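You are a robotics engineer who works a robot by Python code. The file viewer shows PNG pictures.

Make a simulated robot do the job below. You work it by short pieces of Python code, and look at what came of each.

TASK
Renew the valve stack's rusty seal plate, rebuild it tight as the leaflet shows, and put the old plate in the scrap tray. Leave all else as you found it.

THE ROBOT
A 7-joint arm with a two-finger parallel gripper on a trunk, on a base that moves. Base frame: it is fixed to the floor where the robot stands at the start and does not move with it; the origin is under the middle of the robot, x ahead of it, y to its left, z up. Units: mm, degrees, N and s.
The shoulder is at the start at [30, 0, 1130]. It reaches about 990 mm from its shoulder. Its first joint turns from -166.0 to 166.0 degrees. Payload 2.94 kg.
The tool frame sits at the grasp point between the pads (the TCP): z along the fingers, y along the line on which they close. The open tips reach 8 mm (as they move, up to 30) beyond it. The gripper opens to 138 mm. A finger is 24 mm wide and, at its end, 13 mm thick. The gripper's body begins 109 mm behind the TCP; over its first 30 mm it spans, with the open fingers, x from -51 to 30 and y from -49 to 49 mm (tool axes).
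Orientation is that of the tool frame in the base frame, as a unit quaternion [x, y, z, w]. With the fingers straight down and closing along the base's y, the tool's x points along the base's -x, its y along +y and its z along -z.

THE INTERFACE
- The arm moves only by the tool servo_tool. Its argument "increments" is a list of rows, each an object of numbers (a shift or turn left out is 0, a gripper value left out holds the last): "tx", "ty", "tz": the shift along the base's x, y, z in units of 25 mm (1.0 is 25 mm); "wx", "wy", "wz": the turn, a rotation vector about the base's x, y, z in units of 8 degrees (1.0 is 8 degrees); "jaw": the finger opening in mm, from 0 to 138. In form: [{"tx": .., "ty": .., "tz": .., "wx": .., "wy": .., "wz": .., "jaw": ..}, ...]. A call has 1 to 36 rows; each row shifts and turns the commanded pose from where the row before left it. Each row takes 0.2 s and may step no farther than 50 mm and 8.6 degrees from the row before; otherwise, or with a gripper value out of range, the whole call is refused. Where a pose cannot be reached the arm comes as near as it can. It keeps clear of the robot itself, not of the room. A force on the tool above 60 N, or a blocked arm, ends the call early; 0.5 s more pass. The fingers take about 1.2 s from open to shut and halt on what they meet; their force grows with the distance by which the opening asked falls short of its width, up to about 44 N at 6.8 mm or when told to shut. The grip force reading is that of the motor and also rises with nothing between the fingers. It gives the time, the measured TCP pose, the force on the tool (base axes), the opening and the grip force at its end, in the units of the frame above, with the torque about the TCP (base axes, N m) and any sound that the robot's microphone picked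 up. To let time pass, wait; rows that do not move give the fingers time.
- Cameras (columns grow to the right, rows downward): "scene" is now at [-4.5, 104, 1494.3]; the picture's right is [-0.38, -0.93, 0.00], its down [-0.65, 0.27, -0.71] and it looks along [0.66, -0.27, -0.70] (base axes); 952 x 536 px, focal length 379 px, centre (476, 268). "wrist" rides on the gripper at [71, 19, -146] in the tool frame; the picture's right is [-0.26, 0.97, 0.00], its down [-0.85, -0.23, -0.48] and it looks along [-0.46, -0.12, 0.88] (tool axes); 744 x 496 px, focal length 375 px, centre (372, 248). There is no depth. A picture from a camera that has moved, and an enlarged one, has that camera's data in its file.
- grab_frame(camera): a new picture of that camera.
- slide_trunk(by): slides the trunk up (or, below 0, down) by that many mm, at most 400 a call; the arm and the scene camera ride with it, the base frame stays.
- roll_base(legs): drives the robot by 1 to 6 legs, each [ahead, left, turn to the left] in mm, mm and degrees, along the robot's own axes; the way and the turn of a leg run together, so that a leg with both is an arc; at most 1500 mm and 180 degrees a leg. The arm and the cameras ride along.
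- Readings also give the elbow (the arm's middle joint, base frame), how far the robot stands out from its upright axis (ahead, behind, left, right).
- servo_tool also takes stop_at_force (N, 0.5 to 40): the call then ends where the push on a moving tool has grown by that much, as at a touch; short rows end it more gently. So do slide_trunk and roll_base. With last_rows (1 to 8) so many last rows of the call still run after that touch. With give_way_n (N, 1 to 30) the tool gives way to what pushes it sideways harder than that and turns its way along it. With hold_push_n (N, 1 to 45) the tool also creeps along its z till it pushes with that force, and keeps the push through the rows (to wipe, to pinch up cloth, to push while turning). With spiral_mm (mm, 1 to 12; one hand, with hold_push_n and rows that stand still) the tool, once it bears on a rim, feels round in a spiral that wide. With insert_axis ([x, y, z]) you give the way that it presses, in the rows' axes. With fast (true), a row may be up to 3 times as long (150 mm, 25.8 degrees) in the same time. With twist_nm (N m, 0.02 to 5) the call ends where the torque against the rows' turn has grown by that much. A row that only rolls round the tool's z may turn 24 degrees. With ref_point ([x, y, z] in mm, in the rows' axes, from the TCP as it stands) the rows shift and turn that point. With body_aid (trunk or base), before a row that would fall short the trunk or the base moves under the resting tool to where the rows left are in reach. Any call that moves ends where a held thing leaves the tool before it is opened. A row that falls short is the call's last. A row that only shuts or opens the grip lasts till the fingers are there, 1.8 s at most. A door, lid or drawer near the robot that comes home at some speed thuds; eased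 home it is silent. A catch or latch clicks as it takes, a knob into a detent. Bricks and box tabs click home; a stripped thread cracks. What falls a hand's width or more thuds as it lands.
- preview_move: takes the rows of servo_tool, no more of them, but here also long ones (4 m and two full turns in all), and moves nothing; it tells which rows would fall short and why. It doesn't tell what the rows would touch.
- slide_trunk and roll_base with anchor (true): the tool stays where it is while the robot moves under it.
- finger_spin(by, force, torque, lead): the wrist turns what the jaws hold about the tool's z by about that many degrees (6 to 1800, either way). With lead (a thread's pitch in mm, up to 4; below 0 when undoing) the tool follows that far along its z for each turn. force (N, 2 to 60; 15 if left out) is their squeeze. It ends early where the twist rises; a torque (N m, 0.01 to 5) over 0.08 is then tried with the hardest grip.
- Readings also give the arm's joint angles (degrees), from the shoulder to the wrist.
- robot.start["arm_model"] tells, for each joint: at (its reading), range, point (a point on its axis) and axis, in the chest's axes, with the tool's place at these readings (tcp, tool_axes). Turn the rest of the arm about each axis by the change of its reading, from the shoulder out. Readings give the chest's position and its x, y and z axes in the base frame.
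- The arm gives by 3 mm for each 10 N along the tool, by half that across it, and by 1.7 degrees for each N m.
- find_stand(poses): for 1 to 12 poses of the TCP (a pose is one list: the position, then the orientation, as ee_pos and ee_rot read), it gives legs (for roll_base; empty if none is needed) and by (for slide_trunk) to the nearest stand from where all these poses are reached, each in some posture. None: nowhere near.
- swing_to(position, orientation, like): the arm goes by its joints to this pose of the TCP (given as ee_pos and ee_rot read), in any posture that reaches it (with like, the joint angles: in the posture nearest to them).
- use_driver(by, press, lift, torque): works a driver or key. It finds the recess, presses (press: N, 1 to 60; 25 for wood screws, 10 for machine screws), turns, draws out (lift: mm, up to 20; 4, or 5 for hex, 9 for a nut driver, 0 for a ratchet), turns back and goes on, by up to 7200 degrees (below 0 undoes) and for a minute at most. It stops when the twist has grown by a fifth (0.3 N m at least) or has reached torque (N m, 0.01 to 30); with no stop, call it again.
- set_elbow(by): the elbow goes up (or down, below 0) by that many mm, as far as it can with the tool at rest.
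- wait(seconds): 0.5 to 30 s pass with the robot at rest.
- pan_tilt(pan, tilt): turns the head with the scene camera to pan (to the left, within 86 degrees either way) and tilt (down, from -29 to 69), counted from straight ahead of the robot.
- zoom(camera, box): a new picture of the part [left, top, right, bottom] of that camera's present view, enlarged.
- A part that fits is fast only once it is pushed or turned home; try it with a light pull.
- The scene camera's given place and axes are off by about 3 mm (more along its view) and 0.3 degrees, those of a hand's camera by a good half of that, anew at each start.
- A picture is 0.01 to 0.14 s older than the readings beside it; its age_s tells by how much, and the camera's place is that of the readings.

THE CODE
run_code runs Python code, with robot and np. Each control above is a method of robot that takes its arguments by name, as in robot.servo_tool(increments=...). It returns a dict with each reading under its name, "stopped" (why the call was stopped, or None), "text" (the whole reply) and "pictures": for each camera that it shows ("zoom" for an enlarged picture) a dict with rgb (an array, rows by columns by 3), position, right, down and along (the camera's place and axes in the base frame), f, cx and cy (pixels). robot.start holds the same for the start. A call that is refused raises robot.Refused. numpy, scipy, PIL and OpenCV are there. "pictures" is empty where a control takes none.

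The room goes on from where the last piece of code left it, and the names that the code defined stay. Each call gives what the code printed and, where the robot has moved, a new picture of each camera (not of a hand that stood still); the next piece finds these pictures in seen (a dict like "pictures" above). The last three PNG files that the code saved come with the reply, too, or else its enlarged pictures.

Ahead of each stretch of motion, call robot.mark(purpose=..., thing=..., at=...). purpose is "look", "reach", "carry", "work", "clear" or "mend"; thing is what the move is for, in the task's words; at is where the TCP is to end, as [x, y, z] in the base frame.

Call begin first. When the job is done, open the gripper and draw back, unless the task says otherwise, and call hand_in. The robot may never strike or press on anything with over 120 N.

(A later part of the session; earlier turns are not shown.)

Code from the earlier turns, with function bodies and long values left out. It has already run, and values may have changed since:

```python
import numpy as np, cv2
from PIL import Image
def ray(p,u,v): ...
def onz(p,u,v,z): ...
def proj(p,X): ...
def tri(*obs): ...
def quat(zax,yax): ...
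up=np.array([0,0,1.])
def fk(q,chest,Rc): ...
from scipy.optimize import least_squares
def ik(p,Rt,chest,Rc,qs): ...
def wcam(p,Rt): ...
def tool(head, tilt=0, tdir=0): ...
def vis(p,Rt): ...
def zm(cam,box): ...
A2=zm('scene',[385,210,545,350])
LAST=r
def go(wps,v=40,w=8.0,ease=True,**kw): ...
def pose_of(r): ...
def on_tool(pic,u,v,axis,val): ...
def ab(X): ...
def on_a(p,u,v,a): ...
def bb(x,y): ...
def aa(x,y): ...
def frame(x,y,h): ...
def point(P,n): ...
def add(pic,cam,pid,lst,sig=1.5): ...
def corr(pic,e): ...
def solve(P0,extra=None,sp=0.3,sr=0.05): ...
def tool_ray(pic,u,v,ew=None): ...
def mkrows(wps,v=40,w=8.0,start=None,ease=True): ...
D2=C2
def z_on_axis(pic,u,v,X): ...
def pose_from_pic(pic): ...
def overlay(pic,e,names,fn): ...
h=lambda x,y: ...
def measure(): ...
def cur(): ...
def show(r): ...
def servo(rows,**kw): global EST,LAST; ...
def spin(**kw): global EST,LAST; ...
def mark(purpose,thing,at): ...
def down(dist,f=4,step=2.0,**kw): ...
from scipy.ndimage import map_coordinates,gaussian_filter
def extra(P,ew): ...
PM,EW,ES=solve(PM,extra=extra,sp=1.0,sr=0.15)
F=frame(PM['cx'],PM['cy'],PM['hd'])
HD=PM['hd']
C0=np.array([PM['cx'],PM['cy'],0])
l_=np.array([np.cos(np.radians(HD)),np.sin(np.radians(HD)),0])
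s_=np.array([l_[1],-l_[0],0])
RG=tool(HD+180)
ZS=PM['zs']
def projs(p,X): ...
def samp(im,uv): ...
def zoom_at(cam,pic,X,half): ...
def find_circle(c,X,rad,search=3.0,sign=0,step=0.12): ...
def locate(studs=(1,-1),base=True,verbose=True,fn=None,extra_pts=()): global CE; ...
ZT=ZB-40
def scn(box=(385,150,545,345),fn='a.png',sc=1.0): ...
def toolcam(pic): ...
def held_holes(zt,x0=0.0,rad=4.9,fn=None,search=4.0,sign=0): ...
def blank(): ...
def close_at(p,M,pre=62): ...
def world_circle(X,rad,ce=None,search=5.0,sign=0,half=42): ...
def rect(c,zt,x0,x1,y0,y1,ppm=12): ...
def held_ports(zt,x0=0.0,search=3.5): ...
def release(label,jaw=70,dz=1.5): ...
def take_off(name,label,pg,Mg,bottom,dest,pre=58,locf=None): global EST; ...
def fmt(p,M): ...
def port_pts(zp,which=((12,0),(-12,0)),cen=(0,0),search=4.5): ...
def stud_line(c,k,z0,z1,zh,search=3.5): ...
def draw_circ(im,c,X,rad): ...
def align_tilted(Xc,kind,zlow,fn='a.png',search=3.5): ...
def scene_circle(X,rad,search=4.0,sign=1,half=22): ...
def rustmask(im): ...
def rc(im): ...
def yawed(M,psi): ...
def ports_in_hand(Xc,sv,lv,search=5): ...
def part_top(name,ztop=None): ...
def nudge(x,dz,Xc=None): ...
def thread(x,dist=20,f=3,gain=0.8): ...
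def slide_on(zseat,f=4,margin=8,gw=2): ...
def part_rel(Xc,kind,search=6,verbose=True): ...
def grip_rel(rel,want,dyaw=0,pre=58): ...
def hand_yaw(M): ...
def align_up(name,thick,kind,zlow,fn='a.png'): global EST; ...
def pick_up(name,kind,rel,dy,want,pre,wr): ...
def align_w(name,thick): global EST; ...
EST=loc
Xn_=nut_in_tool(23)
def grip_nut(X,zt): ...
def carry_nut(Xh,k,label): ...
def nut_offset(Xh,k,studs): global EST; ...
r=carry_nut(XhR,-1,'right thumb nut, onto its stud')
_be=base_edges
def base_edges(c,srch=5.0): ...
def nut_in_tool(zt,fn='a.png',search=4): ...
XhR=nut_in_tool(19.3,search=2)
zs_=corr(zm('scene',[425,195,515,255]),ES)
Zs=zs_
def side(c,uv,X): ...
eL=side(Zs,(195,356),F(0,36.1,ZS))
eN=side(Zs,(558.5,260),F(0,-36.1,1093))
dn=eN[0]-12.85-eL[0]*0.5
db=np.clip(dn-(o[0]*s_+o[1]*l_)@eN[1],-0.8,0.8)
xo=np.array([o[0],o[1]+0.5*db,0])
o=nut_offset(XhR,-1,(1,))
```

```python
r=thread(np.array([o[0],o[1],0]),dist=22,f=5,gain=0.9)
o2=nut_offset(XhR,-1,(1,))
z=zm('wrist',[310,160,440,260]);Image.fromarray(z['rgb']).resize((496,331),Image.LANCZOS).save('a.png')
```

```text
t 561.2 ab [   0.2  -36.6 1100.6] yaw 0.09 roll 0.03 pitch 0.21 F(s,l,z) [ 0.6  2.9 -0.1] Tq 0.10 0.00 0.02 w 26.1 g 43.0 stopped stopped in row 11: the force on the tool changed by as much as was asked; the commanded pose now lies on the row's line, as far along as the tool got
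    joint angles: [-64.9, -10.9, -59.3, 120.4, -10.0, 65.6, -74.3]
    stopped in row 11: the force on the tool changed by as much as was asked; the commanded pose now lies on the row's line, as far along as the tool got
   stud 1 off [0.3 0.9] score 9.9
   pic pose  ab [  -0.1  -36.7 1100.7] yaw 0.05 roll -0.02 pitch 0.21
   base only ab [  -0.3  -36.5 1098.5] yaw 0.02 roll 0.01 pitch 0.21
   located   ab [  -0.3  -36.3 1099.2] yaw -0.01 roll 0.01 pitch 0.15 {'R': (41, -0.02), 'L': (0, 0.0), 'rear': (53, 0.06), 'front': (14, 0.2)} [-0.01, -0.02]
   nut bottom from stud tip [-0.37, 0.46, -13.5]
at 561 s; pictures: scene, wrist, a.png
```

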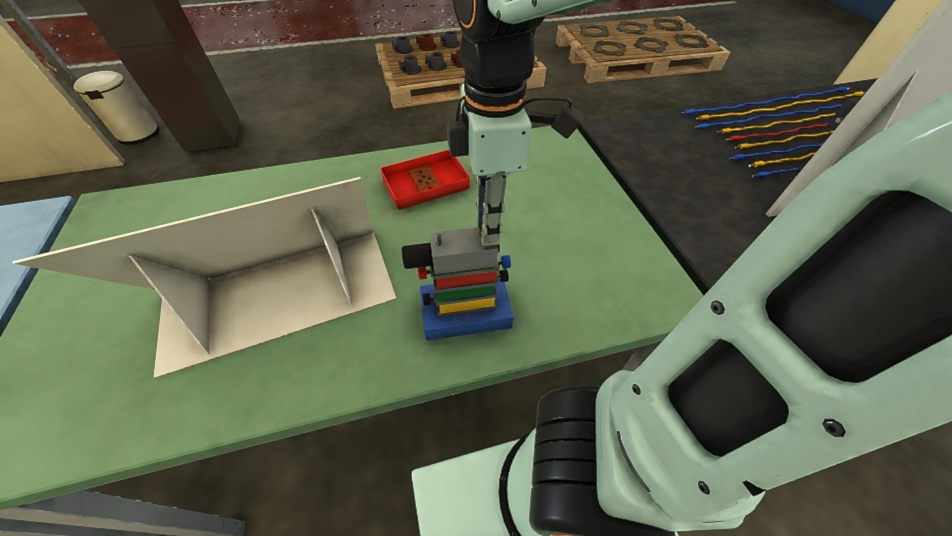

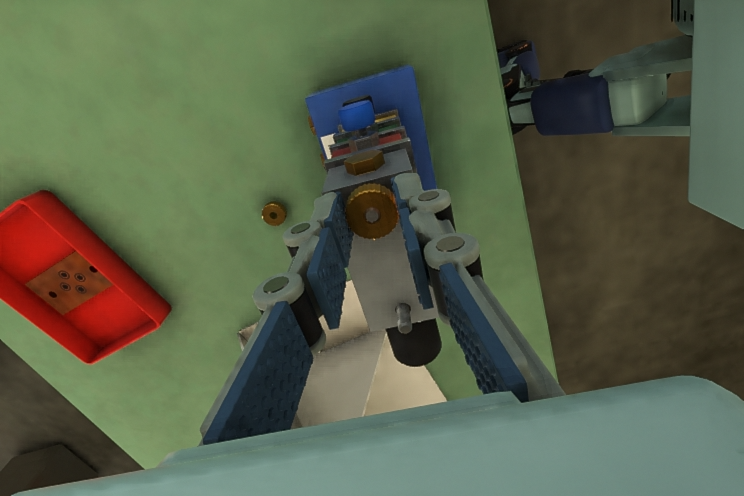

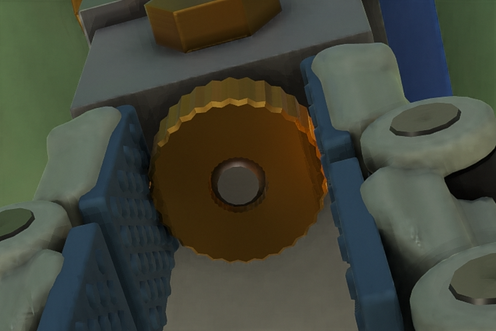

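```python
mark('work','screw the right thumb nut tight',F(0,-36,1095))
r=spin(by=1800,lead=1.25,force=15,torque=0.8)
print(r['text'])
z=scn((420,195,530,260),fn='a.png',sc=0.8)
```

```text
t 635.1 ab [  -0.6  -35.6 1095.5] yaw 38.10 roll 0.51 pitch 0.14 F(s,l,z) [ 0.1 -0.1 -0.1] Tq -0.02 -0.03 0.01 w 39.1 g 0.1 stopped None
    joint angles: [-104.4, -53.0, -67.1, 120.5, -46.6, 88.2, -70.8]
    fingers rolled: 1042.0
    strokes: 7
clock: 635.1
ee_pos: [586.9, -37.1, 1096.1]
ee_rot: [0.781, -0.624, -0.007, 0.0]
ft_force: [0.4, -0.2, -0.1]
mean force: [0.09, -0.1, -0.13]
torque: [-0.03, -0.02, 0.01]
width: 39.1
grip_force: 0.1
joint angles: [-104.4, -53.0, -67.1, 120.5, -46.6, 88.2, -70.8]
elbow: [279.2, -201.9, 1359.3]
trunk travel left (down, up): [-351.0, 102.0]
robot x, y, heading: [247.1, 89.5, -19.7]
stands out: [421.0, 283.0, 283.0, 337.0]
chest position: [247.6, 87.2, 1130.7]
chest axes: [[0.941, -0.3384, 0.0], [0.3384, 0.941, 0.0], [0.0, 0.0, 1.0]]
head pan, tilt: [-15.0, 52.1]
fingers rolled: 1042.0
strokes: 7
at 635 s; pictures: scene, wrist, a.png
```

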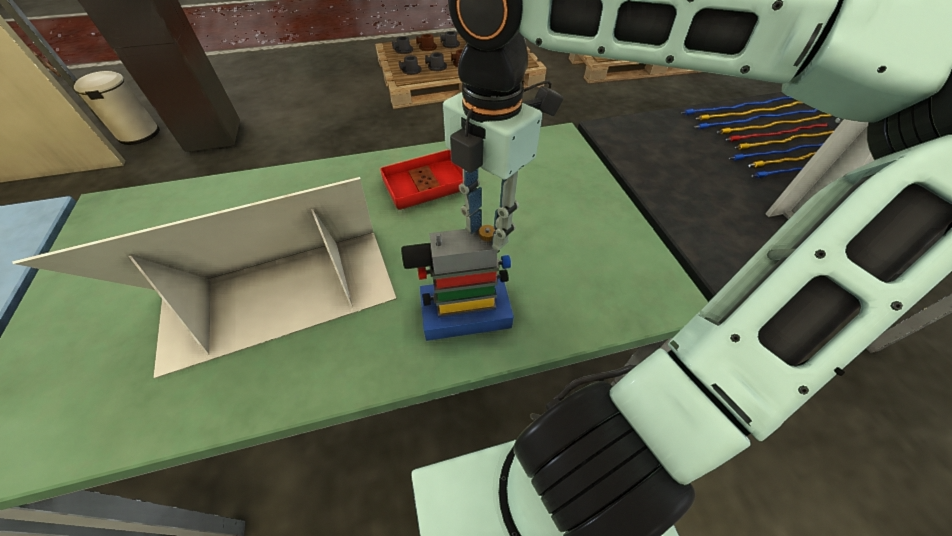

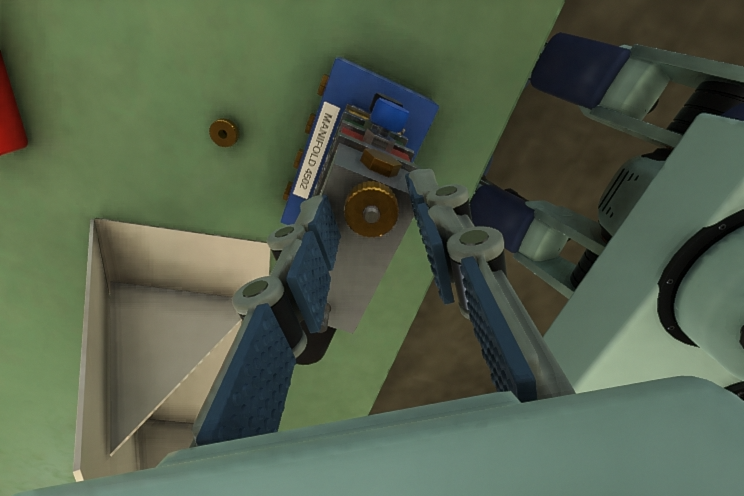

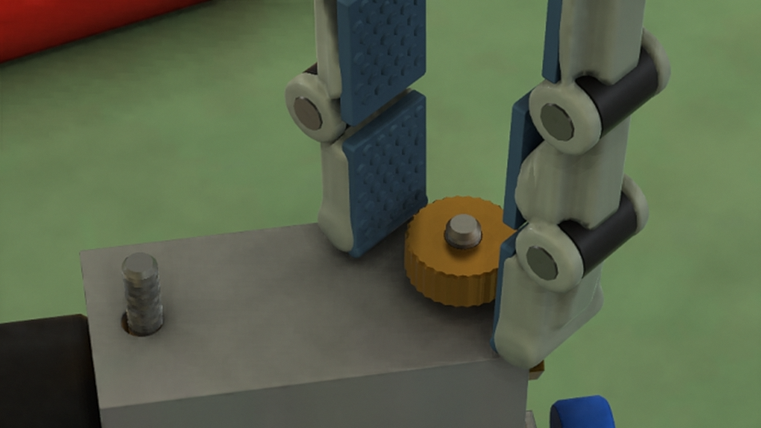

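```python
loc=locate(studs=(-1,));EST=loc
p,M=cur();d=F(0,-36.1,max(p[2],1095.8))-p;print(ab(p),d)
if np.linalg.norm(d)>0.6: servo([dict(tx=float(d[0]/25),ty=float(d[1]/25),tz=float(d[2]/25))])
r=spin(by=1200,lead=1.25,force=15,torque=0.8)
z=scn((420,195,530,260),fn='a.png',sc=0.8)
```

```text
stud -1 off [-0.1 -0.3] score 12.1
   pic pose  ab [  -0.5  -35.8 1095.3] yaw 38.10 roll 0.52 pitch 0.12
   base only ab [  -0.6  -35.1 1094.7] yaw 38.17 roll 0.46 pitch 0.17
   located   ab [  -0.5  -35.2 1094.6] yaw 38.16 roll 0.48 pitch 0.19 {'R': (41, -0.02), 'L': (4, -0.55), 'rear': (20, 0.1), 'front': (18, 0.11)} [-0.01, 0.01]
[  -0.5  -35.2 1094.6] [ 0.1 -1.   1.2]
   meas-pred [ 1.7 -1.1  1.3] [-0.05, -0.03, -0.02]
t 635.9 ab [   0.8  -36.6 1096.4] yaw 38.15 roll 0.48 pitch 0.16 F(s,l,z) [ 0.3 -0.4  0.6] Tq 0.00 0.01 0.04 w 39.1 g 0.1 stopped None
    joint angles: [-104.4, -52.9, -67.1, 120.1, -46.6, 88.4, -71.1]
t 682.9 ab [   1.   -34.6 1092.7] yaw -60.36 roll 0.44 pitch 0.13 F(s,l,z) [-0.3  0.6  1.3] Tq 0.00 -0.01 -0.01 w 39.1 g 0.0 stopped the twist at the wrist rose to the torque asked for
    joint angles: [-72.3, -11.1, -66.1, 120.6, -10.9, 64.8, -12.8]
    fingers rolled: 476.0
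    strokes: 6
at 683 s; pictures: scene, wrist, a.png
```

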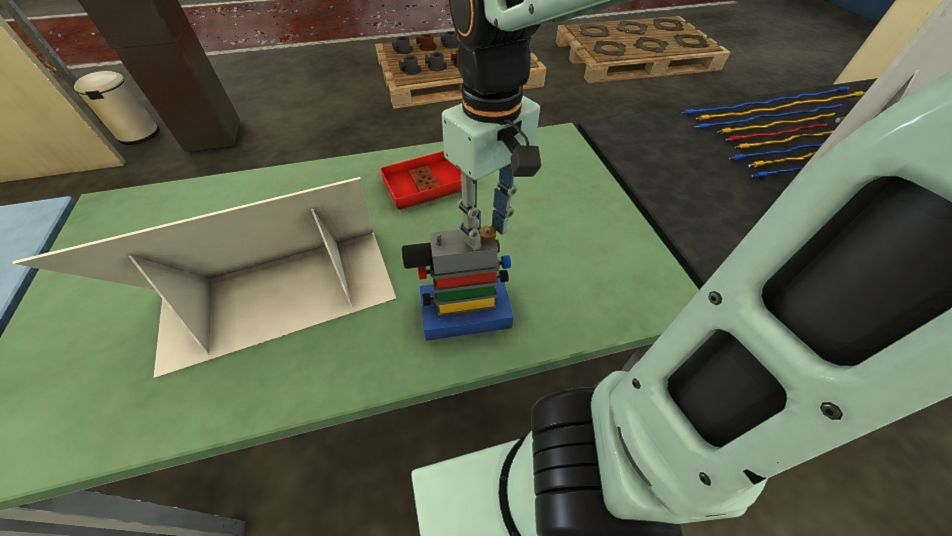

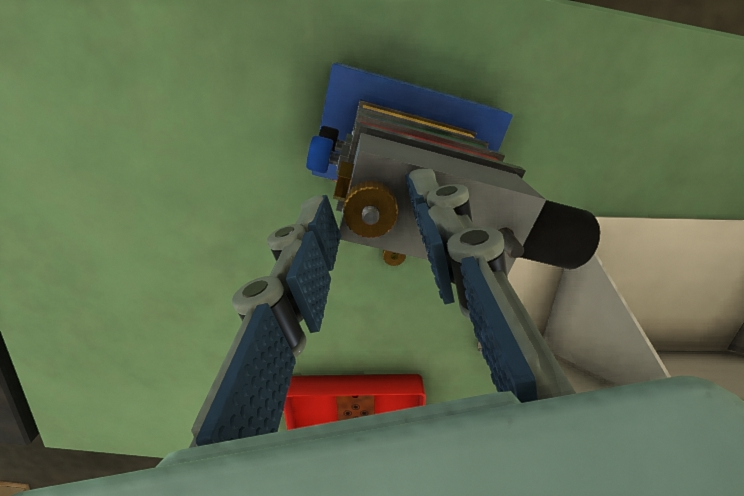

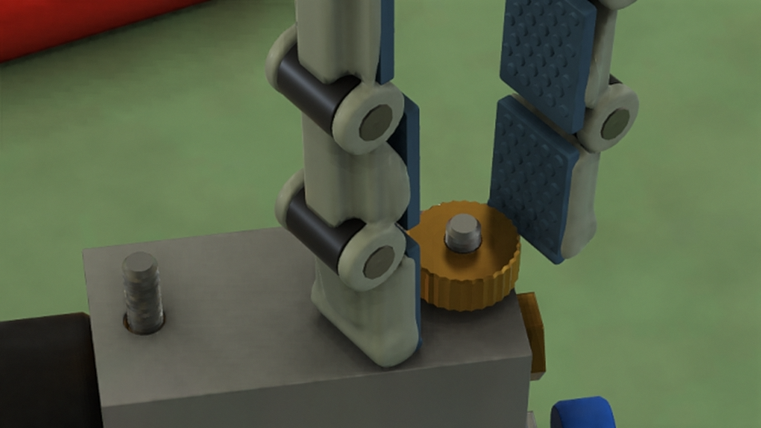

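```python
def protrusion(k,pic=None):
    z=corr(zm('scene',[420,195,530,260]) if pic is None else pic,ES)
    uv,Xs,sc=find_circle(z,F(0,36.1*k,ZS),2.75,search=3,sign=0)
    best=None;g=gaussian_filter(z['rgb'].astype(float),(.7,.7,0))
    for dz in np.arange(2,9,0.05):
        th=np.radians(np.arange(-60,61,4));dirs=np.cos(th)[:,None]*s_+np.sin(th)[:,None]*l_
        v=np.linalg.norm(samp(g,projs(z,Xs-dz*up+13.25*dirs))-samp(g,projs(z,Xs-dz*up+12.35*dirs)),axis=1).mean()
        if best is None or v>best[0]: best=(v,dz)
    return round(best[1],2),round(best[0]),round(sc)
print('now R',protrusion(-1),'start R',protrusion(-1,A2),'start L',protrusion(1,A2),'L before undoing',protrusion(1,D2))
p,M=cur()
mark('clear','right thumb nut',p+[0,0,30])
pg=F(125.6,25.1,890)
servo(mkrows([(p+[0,0,26],None,44)],v=20))
mark('reach','left thumb nut on the table',pg)
wps=[(F(80,0,1122),tool(215),44),(F(120,22,1030),RG,44),(F(125.6,25.1,930),RG,44),(pg+[0,0,4],RG,44,18)]
rows=mkrows(wps);pv=robot.preview_move(increments=rows);print(len(rows),pv['text'])
r=servo(rows);print(ab(np.array(LAST['elbow'])))
Xn_=nut_in_tool(23)
```

```text
now R (np.float64(5.95), 48, 22) start R (np.float64(5.65), 38, 21) start L (np.float64(5.6), 57, 22) L before undoing (np.float64(5.75), 73, 19)
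   meas-pred [-0.1 -0.3 -0.5] [0.01, -0.11, -0.0]
t 684.0 ab [   0.9  -34.7 1118.5] yaw -60.36 roll 0.41 pitch 0.13 F(s,l,z) [-0.5  0.2  0.4] Tq 0.04 0.01 0.01 w 44.1 g 0.1 stopped None
    joint angles: [-70.5, -13.5, -62.2, 117.6, -12.4, 69.7, -10.7]
14 every row is in reach
   meas-pred [-0.2 -1.6  0.5] [-0.14, -0.13, 0.12]
t 687.3 ab [125.5  24.3 894.3] yaw 0.06 roll -0.06 pitch -0.07 F(s,l,z) [ 0.5  0.1 -0.5] Tq 0.02 0.02 0.01 w 44.1 g 0.0 stopped None
    joint angles: [-38.5, 39.6, -42.3, 109.2, 36.7, 45.7, -108.7]
[-137.3   91.7 1391.7]
   nut centre in tool [-1.33, -0.47, 23.0] score 12
at 687 s; pictures: scene, wrist, a.png
```

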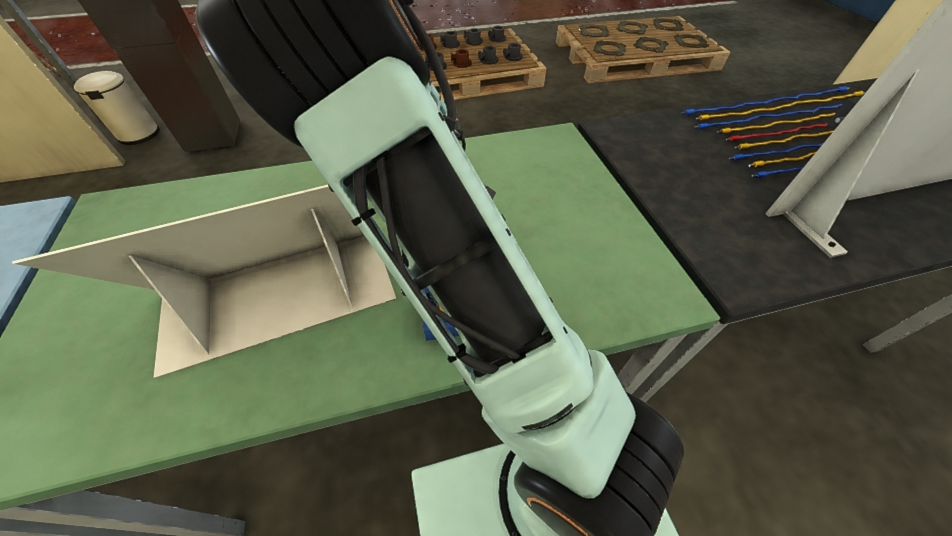

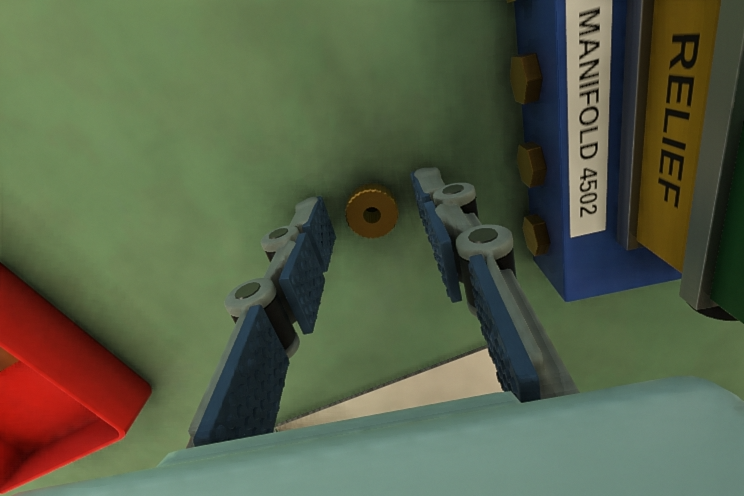

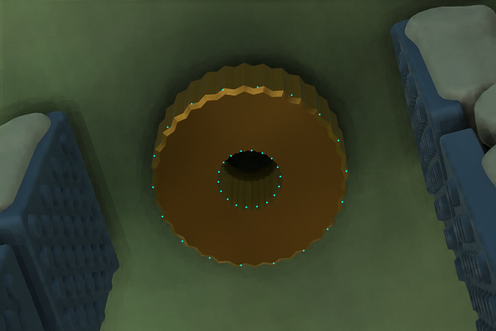

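```python
p,M=cur();tgt=p+M@np.array([Xn_[0]+0.3,Xn_[1],22.4-20.2])
r=servo(mkrows([(tgt,M,34)],v=3,ease=False)+[dict(jaw=0),dict()])
assert 23<r['width']<27
XhL=nut_in_tool(20.2,search=2.5)
r=carry_nut(XhL,1,'left thumb nut, onto its stud')
if not r['stopped']:
    XhL2=nut_in_tool(20.2,search=2)
    o=nut_offset((XhL+XhL2)/2,1,(-1,))
    Zs=corr(zm('scene',[410,195,500,255]),ES);Image.fromarray(Zs['rgb']).save('b.png')
```

```text
meas-pred [0.2 0.3 0.1] [-0.05, 0.05, 0.03]
t 688.7 ab [126.1  25.5 892.1] yaw 0.08 roll -0.04 pitch -0.09 F(s,l,z) [-0.1  0.3 -0.3] Tq 0.04 0.02 0.00 w 25.1 g 43.5 stopped None
    joint angles: [-38.4, 40.0, -42.0, 108.9, 36.9, 45.5, -108.6]
   nut centre in tool [0.94, -0.16, 20.2] score 11
15 every row is in reach
   meas-pred [ 2.6 -0.1 -0.5] [-0.07, 0.26, 0.14]
t 692.2 ab [   1.1   36.9 1118.9] yaw 0.07 roll 0.13 pitch -0.04 F(s,l,z) [ 0.9  0.7 -0.9] Tq 0.00 -0.01 -0.01 w 25.1 g 43.9 stopped None
    joint angles: [-73.4, -6.6, -57.9, 115.5, -5.9, 68.4, -66.8]
   nut centre in tool [0.8, -0.56, 20.2] score 15
   stud -1 off [ 1.  -0.4] score 8.5
   pic pose  ab [   2.6   36.5 1118.2] yaw 0.13 roll 0.24 pitch -0.07
   base only ab [   1.6   36.8 1117.3] yaw 0.09 roll 0.28 pitch -0.05
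   located   ab [   1.7   36.9 1117.3] yaw 0.10 roll 0.29 pitch -0.06 {'R': (0, 0.0), 'L': (6, -0.01), 'rear': (66, 0.01), 'front': (7, 0.13)} [-0.0, -0.0]
   nut bottom from stud tip [1.89, -0.15, 3.73]
at 692 s; pictures: scene, wrist, a.png, b.png
```

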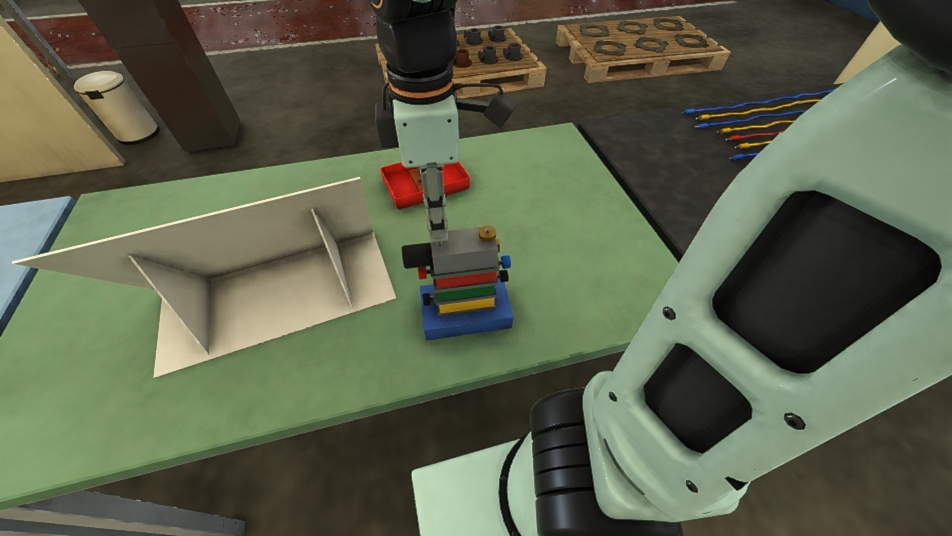

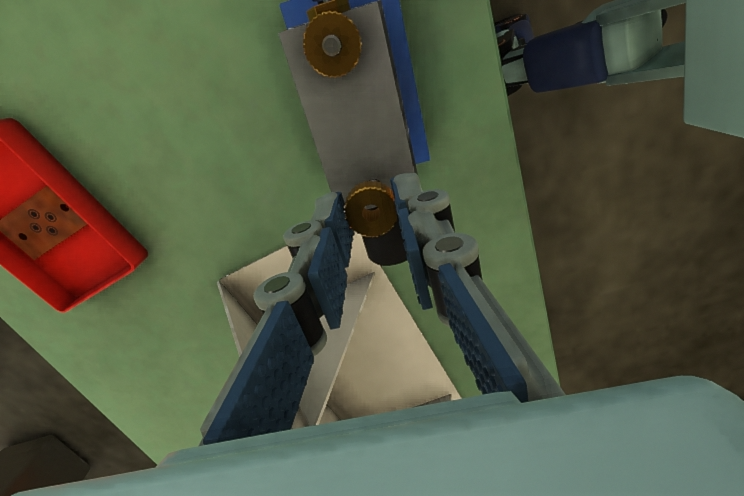

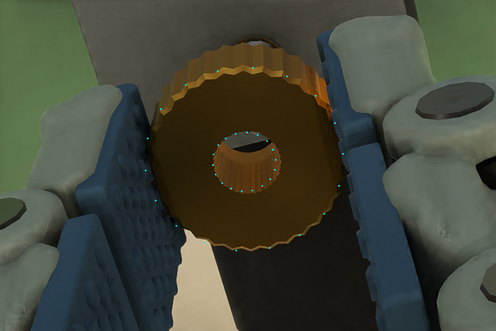

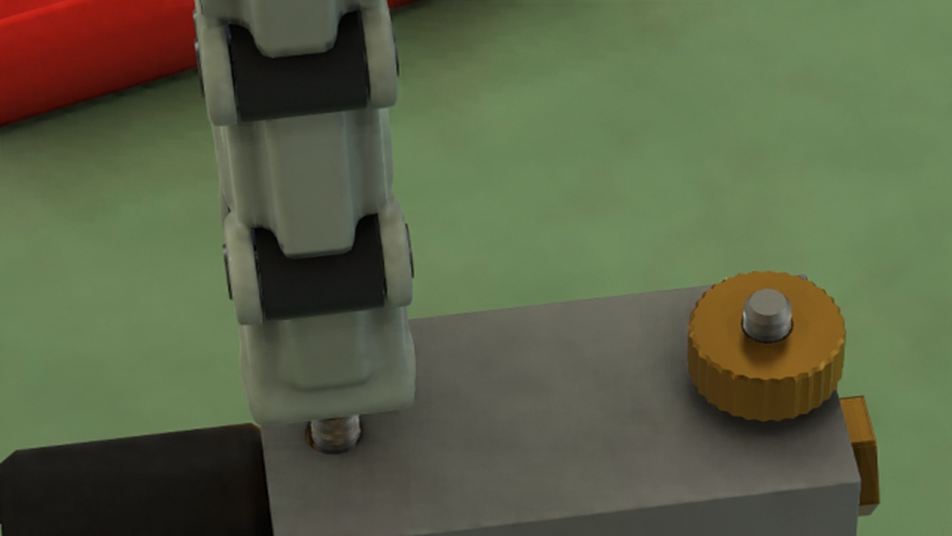

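```python
XhL=np.array([0.8,-0.1,20.2])
nudge([1.6,-0.1,0],-1.0)
o=nut_offset(XhL,1,(-1,))
assert np.hypot(o[0],o[1])<1.5
r=thread(np.array([o[0],o[1],0]),dist=22,f=5,gain=0.9)
o2=nut_offset(XhL,1,(-1,))
z=zm('wrist',[310,160,440,260]);Image.fromarray(z['rgb']).resize((496,331),Image.LANCZOS).save('a.png')
```

```text
meas-pred [-1.   0.   2.1] [0.03, -0.05, 0.01]
t 693.0 ab [  -0.4   37.  1117.4] yaw 0.10 roll 0.27 pitch -0.04 F(s,l,z) [ 0.7 -0.1 -0.4] Tq -0.01 -0.04 -0.01 w 25.1 g 43.7 stopped None
    joint angles: [-73.3, -7.3, -57.3, 116.0, -6.4, 68.4, -66.0]
   stud -1 off [ 0.6 -0.4] score 8.6
   pic pose  ab [  -0.8   36.8 1118.4] yaw 0.07 roll 0.22 pitch -0.01
   base only ab [  -1.3   37.  1117.1] yaw 0.07 roll 0.24 pitch 0.00
   located   ab [  -1.2   37.2 1116.9] yaw 0.08 roll 0.26 pitch -0.03 {'R': (0, 0.0), 'L': (7, 0.01), 'rear': (66, 0.01), 'front': (7, 0.12)} [-0.01, -0.0]
   nut bottom from stud tip [-1.29, 0.26, 3.35]
t 695.9 ab [   0.    37.2 1100.4] yaw 0.13 roll 0.28 pitch -0.07 F(s,l,z) [ 0.4 -1.  -0.3] Tq -0.01 -0.04 0.04 w 25.1 g 43.8 stopped stopped in row 12: the force on the tool changed by as much as was asked; the commanded pose now lies on the row's line, as far along as the tool got
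    joint angles: [-72.8, -5.3, -58.3, 117.9, -4.9, 65.3, -67.8]
    stopped in row 12: the force on the tool changed by as much as was asked; the commanded pose now lies on the row's line, as far along as the tool got
   stud -1 off [0.4 0. ] score 9.2
   pic pose  ab [   0.3   37.  1099.8] yaw 0.10 roll 0.27 pitch -0.07
   base only ab [   0.2   37.  1099.2] yaw 0.09 roll 0.28 pitch -0.06
   located   ab [   0.    37.  1099.2] yaw 0.08 roll 0.24 pitch -0.06 {'R': (0, 0.0), 'L': (6, -0.02), 'rear': (65, 0.01), 'front': (7, 0.04)} [0.01, -0.0]
   nut bottom from stud tip [-0.02, 0.03, -14.39]
at 696 s; pictures: scene, wrist, a.png
```

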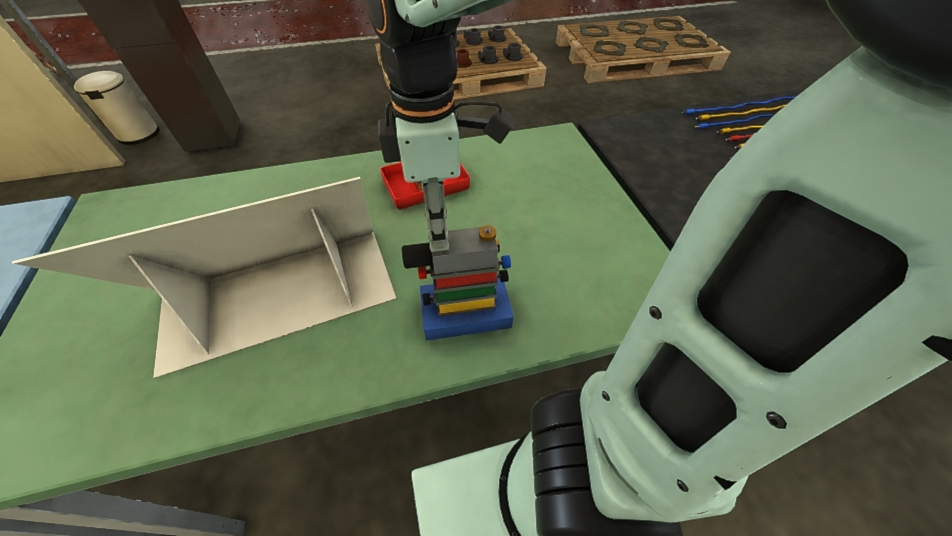

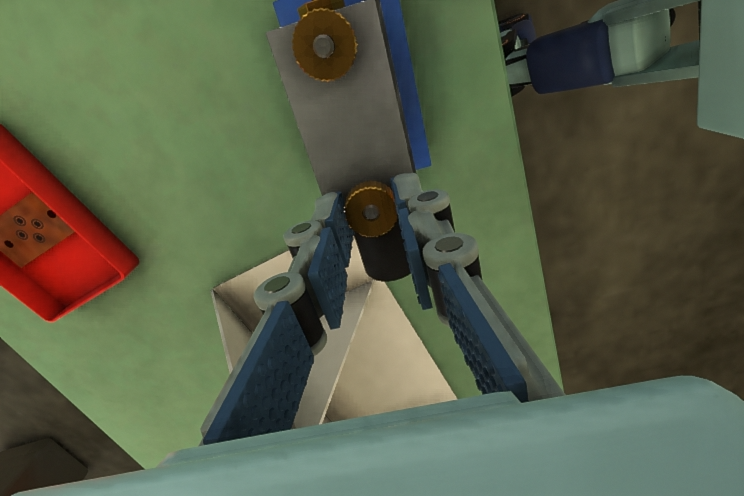

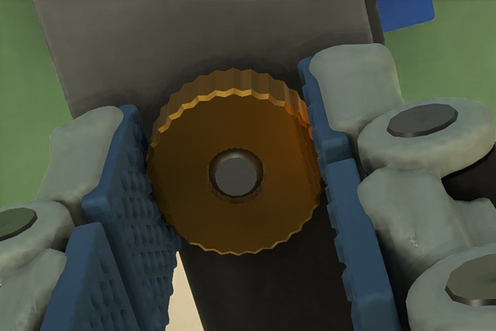

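```python
mark('work','screw the left thumb nut tight',F(0,36,1095))
r=spin(by=1800,lead=1.25,force=15,torque=0.8)
if not r['stopped']:
    loc=locate(studs=(1,));EST=loc
    p,M=cur();d=F(0,36.1,max(p[2],1096.3))-p;print(ab(p),d)
    if np.linalg.norm(d)>1.0: servo([dict(tx=float(d[0]/25*.7),ty=float(d[1]/25*.7),tz=float(d[2]/25))])
    r=spin(by=1200,lead=1.25,force=15,torque=0.8)
z=scn((410,195,520,260),fn='a.png',sc=0.8)
```

```text
t 755.1 ab [   0.1   36.1 1097. ] yaw 20.92 roll 0.73 pitch -0.07 F(s,l,z) [-0.1 -0.2 -0.1] Tq -0.02 0.01 0.01 w 37.9 g 0.1 stopped None
    joint angles: [-118.9, -53.8, -68.7, 117.9, -48.0, 89.4, -42.0]
    fingers rolled: 881.0
    strokes: 6
   stud 1 off [-0.1 -0.1] score 13.8
   pic pose  ab [   0.2   35.7 1096.7] yaw 20.94 roll 0.68 pitch -0.09
   base only ab [  -0.3   36.  1096.4] yaw 20.99 roll 0.68 pitch -0.08
   located   ab [   0.2   36.1 1096.1] yaw 20.97 roll 0.80 pitch -0.07 {'R': (0, 0.0), 'L': (3, -0.04), 'rear': (4, 0.02), 'front': (9, 0.09)} [-0.02, 0.01]
[   0.2   36.1 1096.1] [-0.2  0.1  0.2]
t 810.7 ab [  -5.7   31.6 1092.6] yaw -38.83 roll 1.20 pitch -0.53 F(s,l,z) [ 0.1 -0.2 -0.1] Tq -0.00 -0.01 0.00 w 0.1 g 35.2 stopped the grip shut on nothing
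    joint angles: [-101.0, -18.6, -78.1, 118.5, -19.0, 68.6, -14.3]
    fingers rolled: 781.0
    strokes: 5
at 811 s; pictures: scene, wrist, a.png
```

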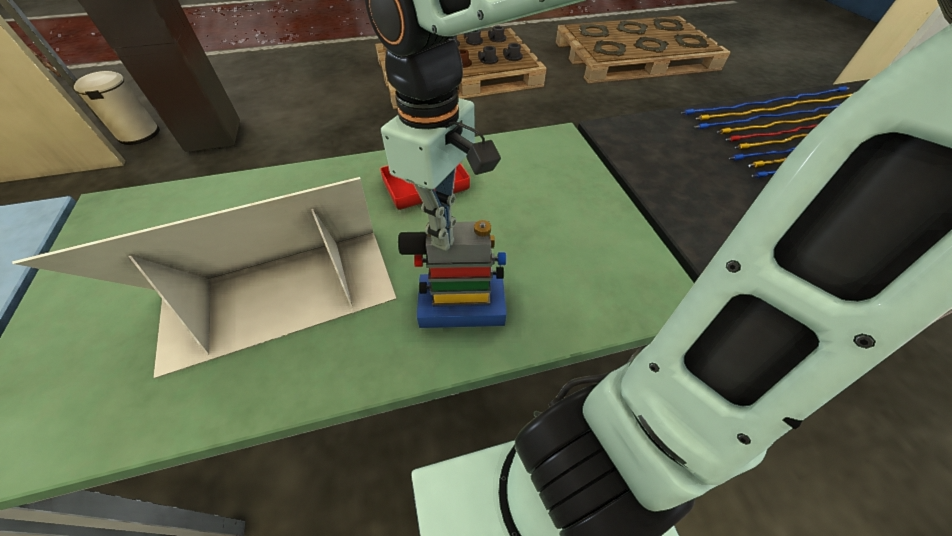

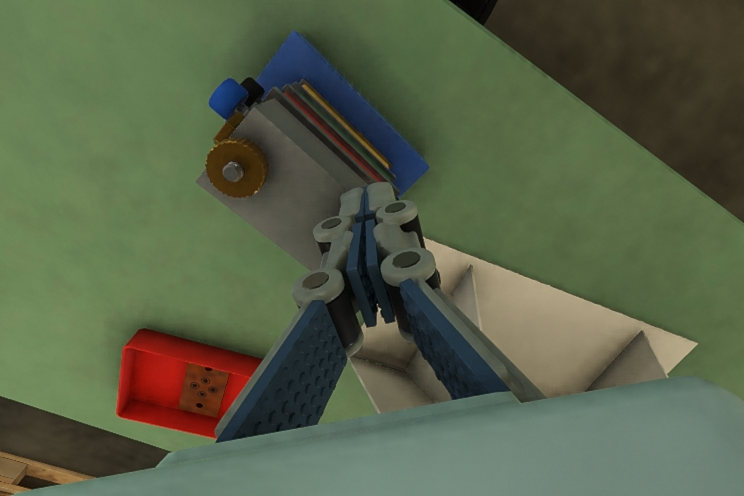

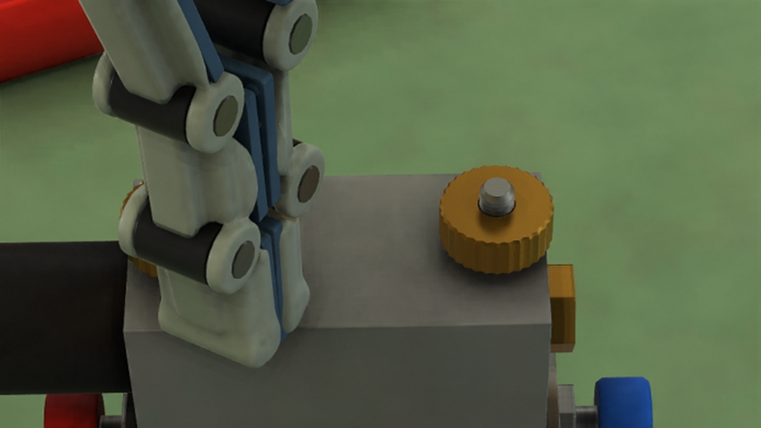

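```python
print(LAST['text'])
Wq=robot.grab_frame(camera='wrist')['pictures']['wrist']
Q1=zm('wrist',[180,20,450,220]);Q2=zm('scene',[385,205,530,340])
Image.fromarray(Q1['rgb']).save('a.png');Image.fromarray(Q2['rgb']).save('b.png')
Q3=zm('wrist',[300,170,450,330]);Image.fromarray(Q3['rgb']).save('c.png')
```

```text
clock: 810.7
ee_pos: [611.6, 25.9, 1094.5]
ee_rot: [-0.224, 0.975, 0.008, -0.016]
ft_force: [-0.3, 0.0, 0.0]
mean force: [-0.02, -0.19, -0.05]
torque: [-0.01, -0.01, 0.0]
width: 0.1
grip_force: 35.2
joint angles: [-101.0, -18.6, -78.1, 118.5, -19.0, 68.6, -14.3]
elbow: [292.0, -32.5, 1474.5]
trunk travel left (down, up): [-351.0, 103.0]
robot x, y, heading: [247.1, 89.5, -19.7]
stands out: [426.0, 283.0, 283.0, 283.0]
chest position: [247.6, 87.2, 1130.7]
chest axes: [[0.941, -0.3384, 0.0], [0.3384, 0.941, 0.0], [0.0, 0.0, 1.0]]
head pan, tilt: [-15.0, 52.1]
fingers rolled: 781.0
strokes: 5
stopped: the grip shut on nothing
at 811 s; pictures: a.png, b.png, c.png
```

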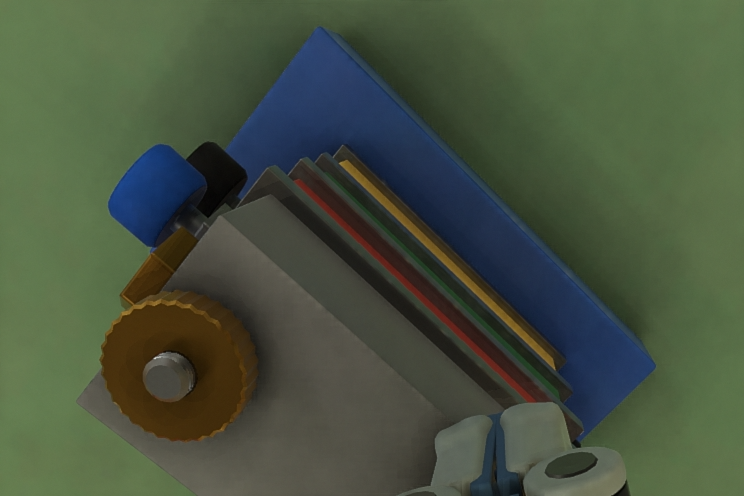

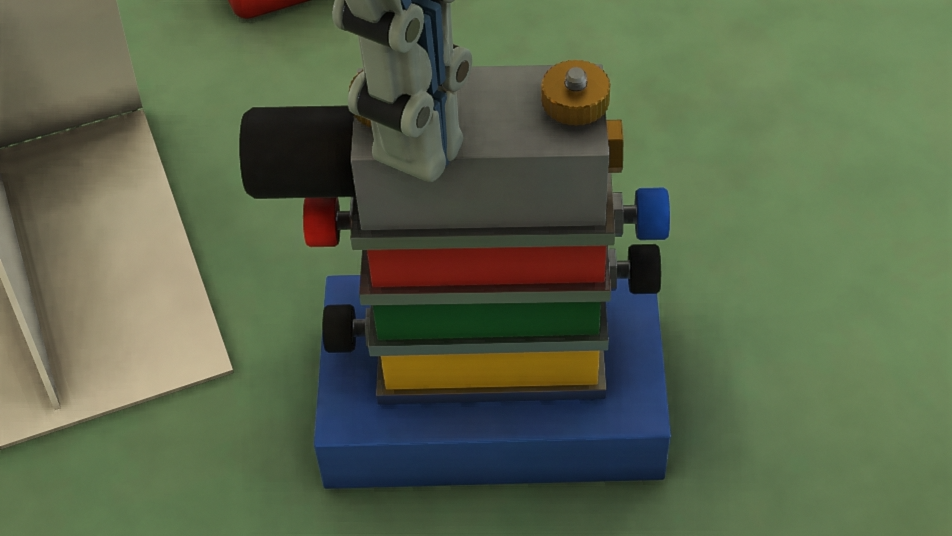

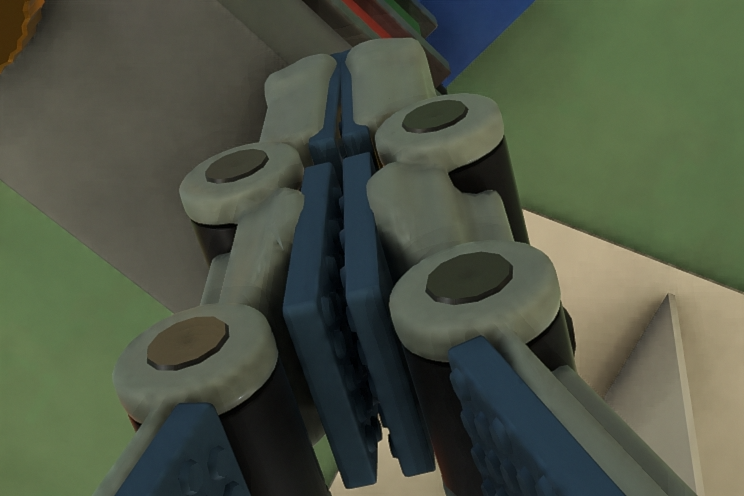

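```python
obs=[(corr(Q1,EW),('stud',-1),(166,379)),(corr(Q1,EW),('vt',-1,-1),(223,214)),(corr(Q1,EW),('vt',1,-1),(76,401)),(corr(Q1,EW),('bt',-1,-1),(319,26)),(corr(Q1,EW),('bt',-1,1),(656,367)),
     (corr(Q2,ES),('stud',-1),(576,74)),(corr(Q2,ES),('vt',-1,-1),(609,153)),(corr(Q2,ES),('vt',-1,1),(353,157)),(corr(Q2,ES),('bt',-1,1),(314,441)),(corr(Q2,ES),('bt',-1,-1),(670,433)),(corr(Q2,ES),('bt',1,1),(326,275))]
def f(x):
    P=dict(PM);P.update(cx=x[0],cy=x[1],hd=x[2]);return np.concatenate([proj(c,point(P,n))-uv for c,n,uv in obs])
s=least_squares(f,[PM['cx']+15,PM['cy'],PM['hd']-6],loss='soft_l1');print(s.x,s.fun)
F2=frame(*s.x);print('centre',ab(F2(0,0,0)),'turn',s.x[2]-HD,'left stud',ab(F2(0,36.1,ZS)),'right stud',ab(F2(0,-36.1,ZS)))
p,M=cur();print(fmt(p,M),'left nut in tool',M.T@(F2(0,36.1,1070)-p))
blank()
```

```text
[619.7  -8.3  56.8] [-1.6  3.2 -3.4  0.2 -1.5  0.2  2.1 -1.4  2.1  1.5 -0.6  1.6 -0.5  3.4 -1.5  4.3  0.2  4.9 -0.3  4.8  1.5  0.7]
centre [16.3  5.2  0. ] turn -7.903523359315265 left stud [  21.3   41.  1080.1] right stud [  11.3  -30.5 1080.1]
ab [  -5.7   31.6 1092.6] yaw -38.83 roll 1.20 pitch -0.53 left nut in tool [-24.8 -15.6  21.6]
at 811 s; pictures: none, as the robot has not moved
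```

```python
PM0=dict(PM);F0=F
PM.update(cx=float(s.x[0]),cy=float(s.x[1]),hd=float(s.x[2]))
def setframe():
    global F,HD,C0,l_,s_,RG
    F=frame(PM['cx'],PM['cy'],PM['hd']);HD=PM['hd']
    C0=np.array([PM['cx'],PM['cy'],0]);l_=np.array([np.cos(np.radians(HD)),np.sin(np.radians(HD)),0]);s_=np.array([l_[1],-l_[0],0]);RG=tool(HD+180)
setframe()
p,M=cur();nutp=F(0,36.1,1095.5);away=(p-nutp);away[2]=0;away/=np.linalg.norm(away)
Mt=tool(215)
mark('mend','left thumb nut, after the stack slid',nutp)
rows=mkrows([(p+2.5*away+[0,0,5],None,None,5),(p+2.5*away+[0,0,27],None,None,12),(nutp+[0,0,27],Mt,44,8),(nutp+[0,0,4],Mt,44,10)])
print([x.get('jaw') for x in rows])
r=servo(rows)
loc=locate(studs=(1,-1),fn='a.png')
print('protrusion L',protrusion(1),'R',protrusion(-1))
z=scn((410,195,520,260),fn='b.png',sc=0.8)
```

```text
[None, None, None, 44.0, 44.0, 44.0, 44.0, 44.0, 44.0, 44.0, 44.0]
   meas-pred [1.  0.2 0.9] [0.01, 0.04, -0.09]
t 813.4 ab [   0.5   36.2 1100. ] yaw -21.80 roll 0.02 pitch 0.00 F(s,l,z) [ 0.2 -0.1  0.8] Tq -0.01 -0.01 0.03 w 43.6 g 0.0 stopped None
    joint angles: [-109.4, -19.4, -85.2, 114.4, -20.8, 68.6, -22.2]
   stud 1 off [ 1.4 -0.7] score 15.3
   stud -1 off [ 1.8 -1.1] score 11.7
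   pic pose  ab [   1.2   35.9 1100.2] yaw -21.89 roll 0.02 pitch -0.06
   base only ab [   0.8   36.8 1099.8] yaw -22.10 roll 0.12 pitch 0.02
   located   ab [   0.    36.9 1099.3] yaw -22.15 roll -0.07 pitch 0.02 {'R': (3, -0.12), 'L': (12, -0.04), 'rear': (64, 0.01), 'front': (0, 0.0)} [-0.01, 0.01, 0.04, -0.03]
protrusion L (np.float64(6.0), 61, 19) R (np.float64(5.9), 56, 22)
at 813 s; pictures: scene, wrist, a.png, b.png
```

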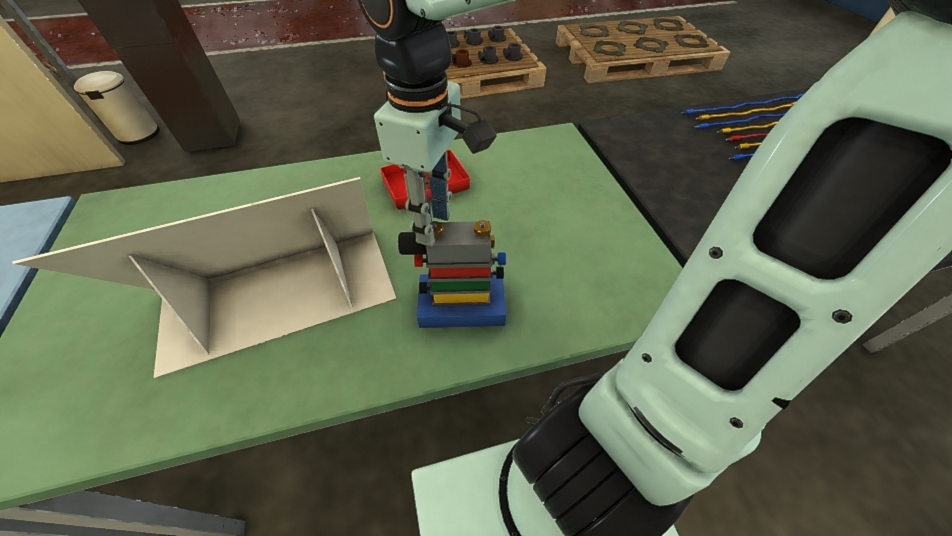

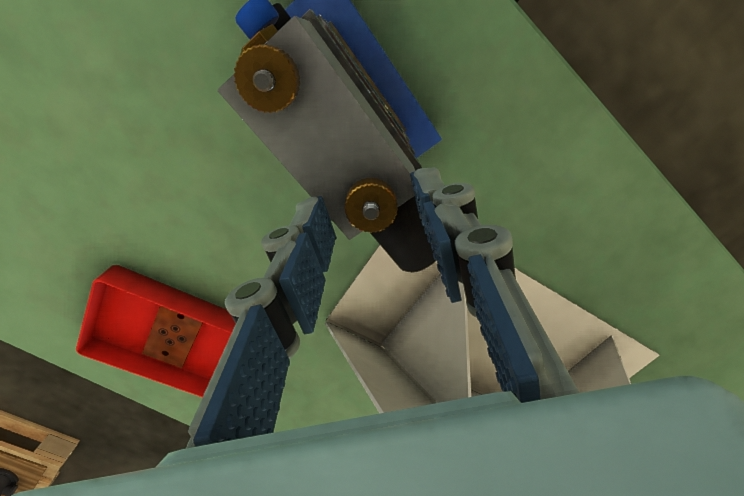

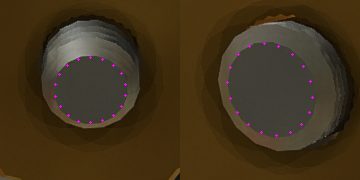

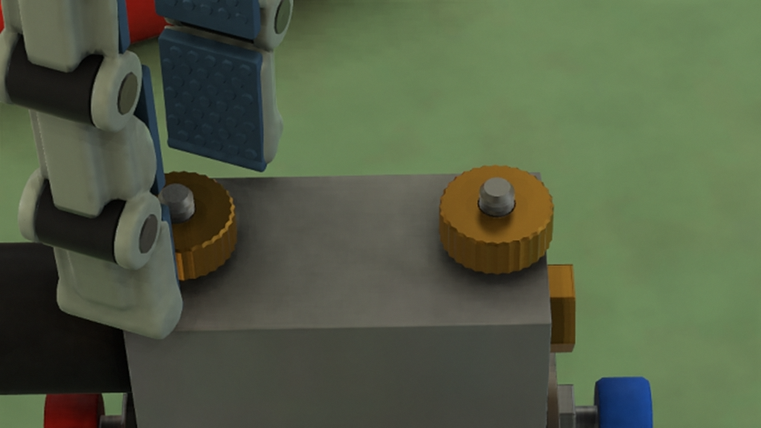

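```python
EST=loc
r=servo(mkrows([(F(0,36.1,1095),cur()[1],34)],v=3,ease=False)+[dict(jaw=0),dict(),dict()])
loc=locate(studs=(1,-1),verbose=False);EST=loc;print(fmt(*loc))
N0=zm('wrist',[310,160,440,260])
Fv=np.array(r.get('mean force',r['ft_force']))
mark('work','tighten the left thumb nut',F(0,36,1095))
if np.linalg.norm(Fv[:2])<8:
    r=servo([dict(wz=-0.3/8)]*4+[dict(),dict()],twist_nm=0.7)
    loc=locate(studs=(1,-1),verbose=False);print(fmt(*loc))
blank()
```

```text
meas-pred [-1.1 -1.7  0.5] [-0.04, 0.26, 0.25]
t 815.1 ab [  -0.5   35.3 1095.2] yaw -22.02 roll 0.04 pitch -0.00 F(s,l,z) [-1.2  0.4  0.1] Tq 0.00 -0.02 -0.01 w 26.0 g 43.2 stopped None
    joint angles: [-109.9, -19.6, -85.9, 115.1, -21.1, 67.8, -22.2]
ab [  -0.1   35.8 1093.9] yaw -22.18 roll 0.04 pitch 0.02
   meas-pred [ 0.2 -0.6  1.9] [0.04, -0.05, 0.75]
t 816.4 ab [  -0.    35.5 1094.9] yaw -23.01 roll 0.02 pitch 0.04 F(s,l,z) [-0.7  0.5  0. ] Tq 0.02 0.07 0.20 w 26.0 g 43.6 stopped None
    joint angles: [-109.9, -20.0, -85.6, 115.1, -21.5, 68.0, -20.9]
ab [  -0.3   35.7 1094.1] yaw -22.93 roll -0.02 pitch 0.05
at 816 s; pictures: scene, wrist
```

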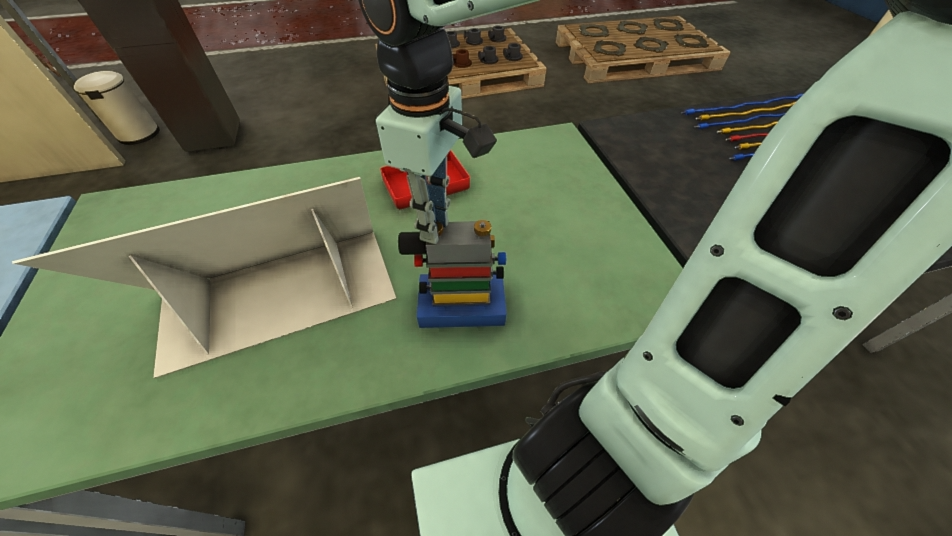

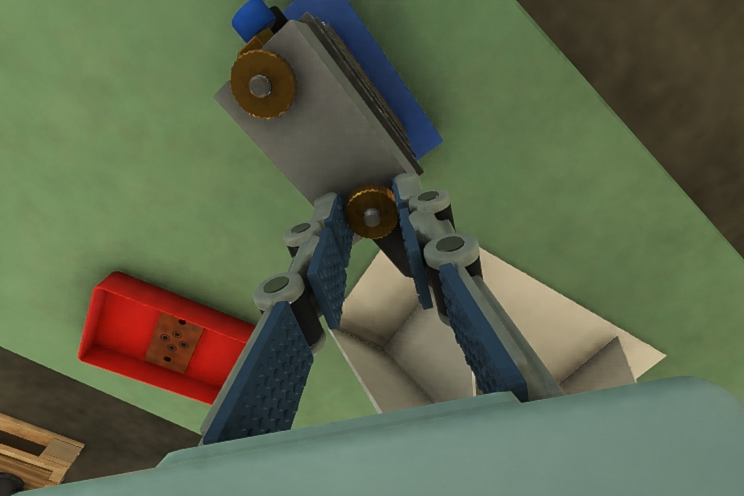

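```python
r=servo([dict(wz=-0.5/8)]*24,twist_nm=0.5)
loc=locate(studs=(1,-1),verbose=True);print(fmt(*loc))
N1=zm('wrist',[310,160,440,260])
Image.fromarray(np.hstack([N0['rgb'],N1['rgb']])).save('a.png')
```

```text
meas-pred [ 0.3 -0.1 -0.6] [-0.1, -0.08, 0.22]
t 821.3 ab [   0.1   35.4 1094.6] yaw -34.90 roll -0.04 pitch -0.01 F(s,l,z) [-0.6  0.1  0.5] Tq -0.01 -0.01 -0.06 w 24.8 g 44.0 stopped None
    joint angles: [-108.9, -16.2, -87.1, 115.2, -17.7, 66.6, -12.7]
   stud 1 off [ 0.5 -1.3] score 6.2
   stud -1 off [ 1.  -1.1] score 11.8
   pic pose  ab [   0.7   34.7 1093.6] yaw -34.80 roll -0.08 pitch -0.08
   base only ab [   0.6   36.  1094.2] yaw -34.87 roll -0.04 pitch -0.03
   located   ab [  -0.    35.9 1093.9] yaw -34.96 roll -0.18 pitch 0.01 {'R': (8, -0.17), 'L': (16, -0.05), 'rear': (67, 0.04), 'front': (0, 0.0)} [-0.08, 0.04, 0.15, -0.09]
ab [  -0.    35.9 1093.9] yaw -34.96 roll -0.18 pitch 0.01
at 821 s; pictures: scene, wrist, a.png
```

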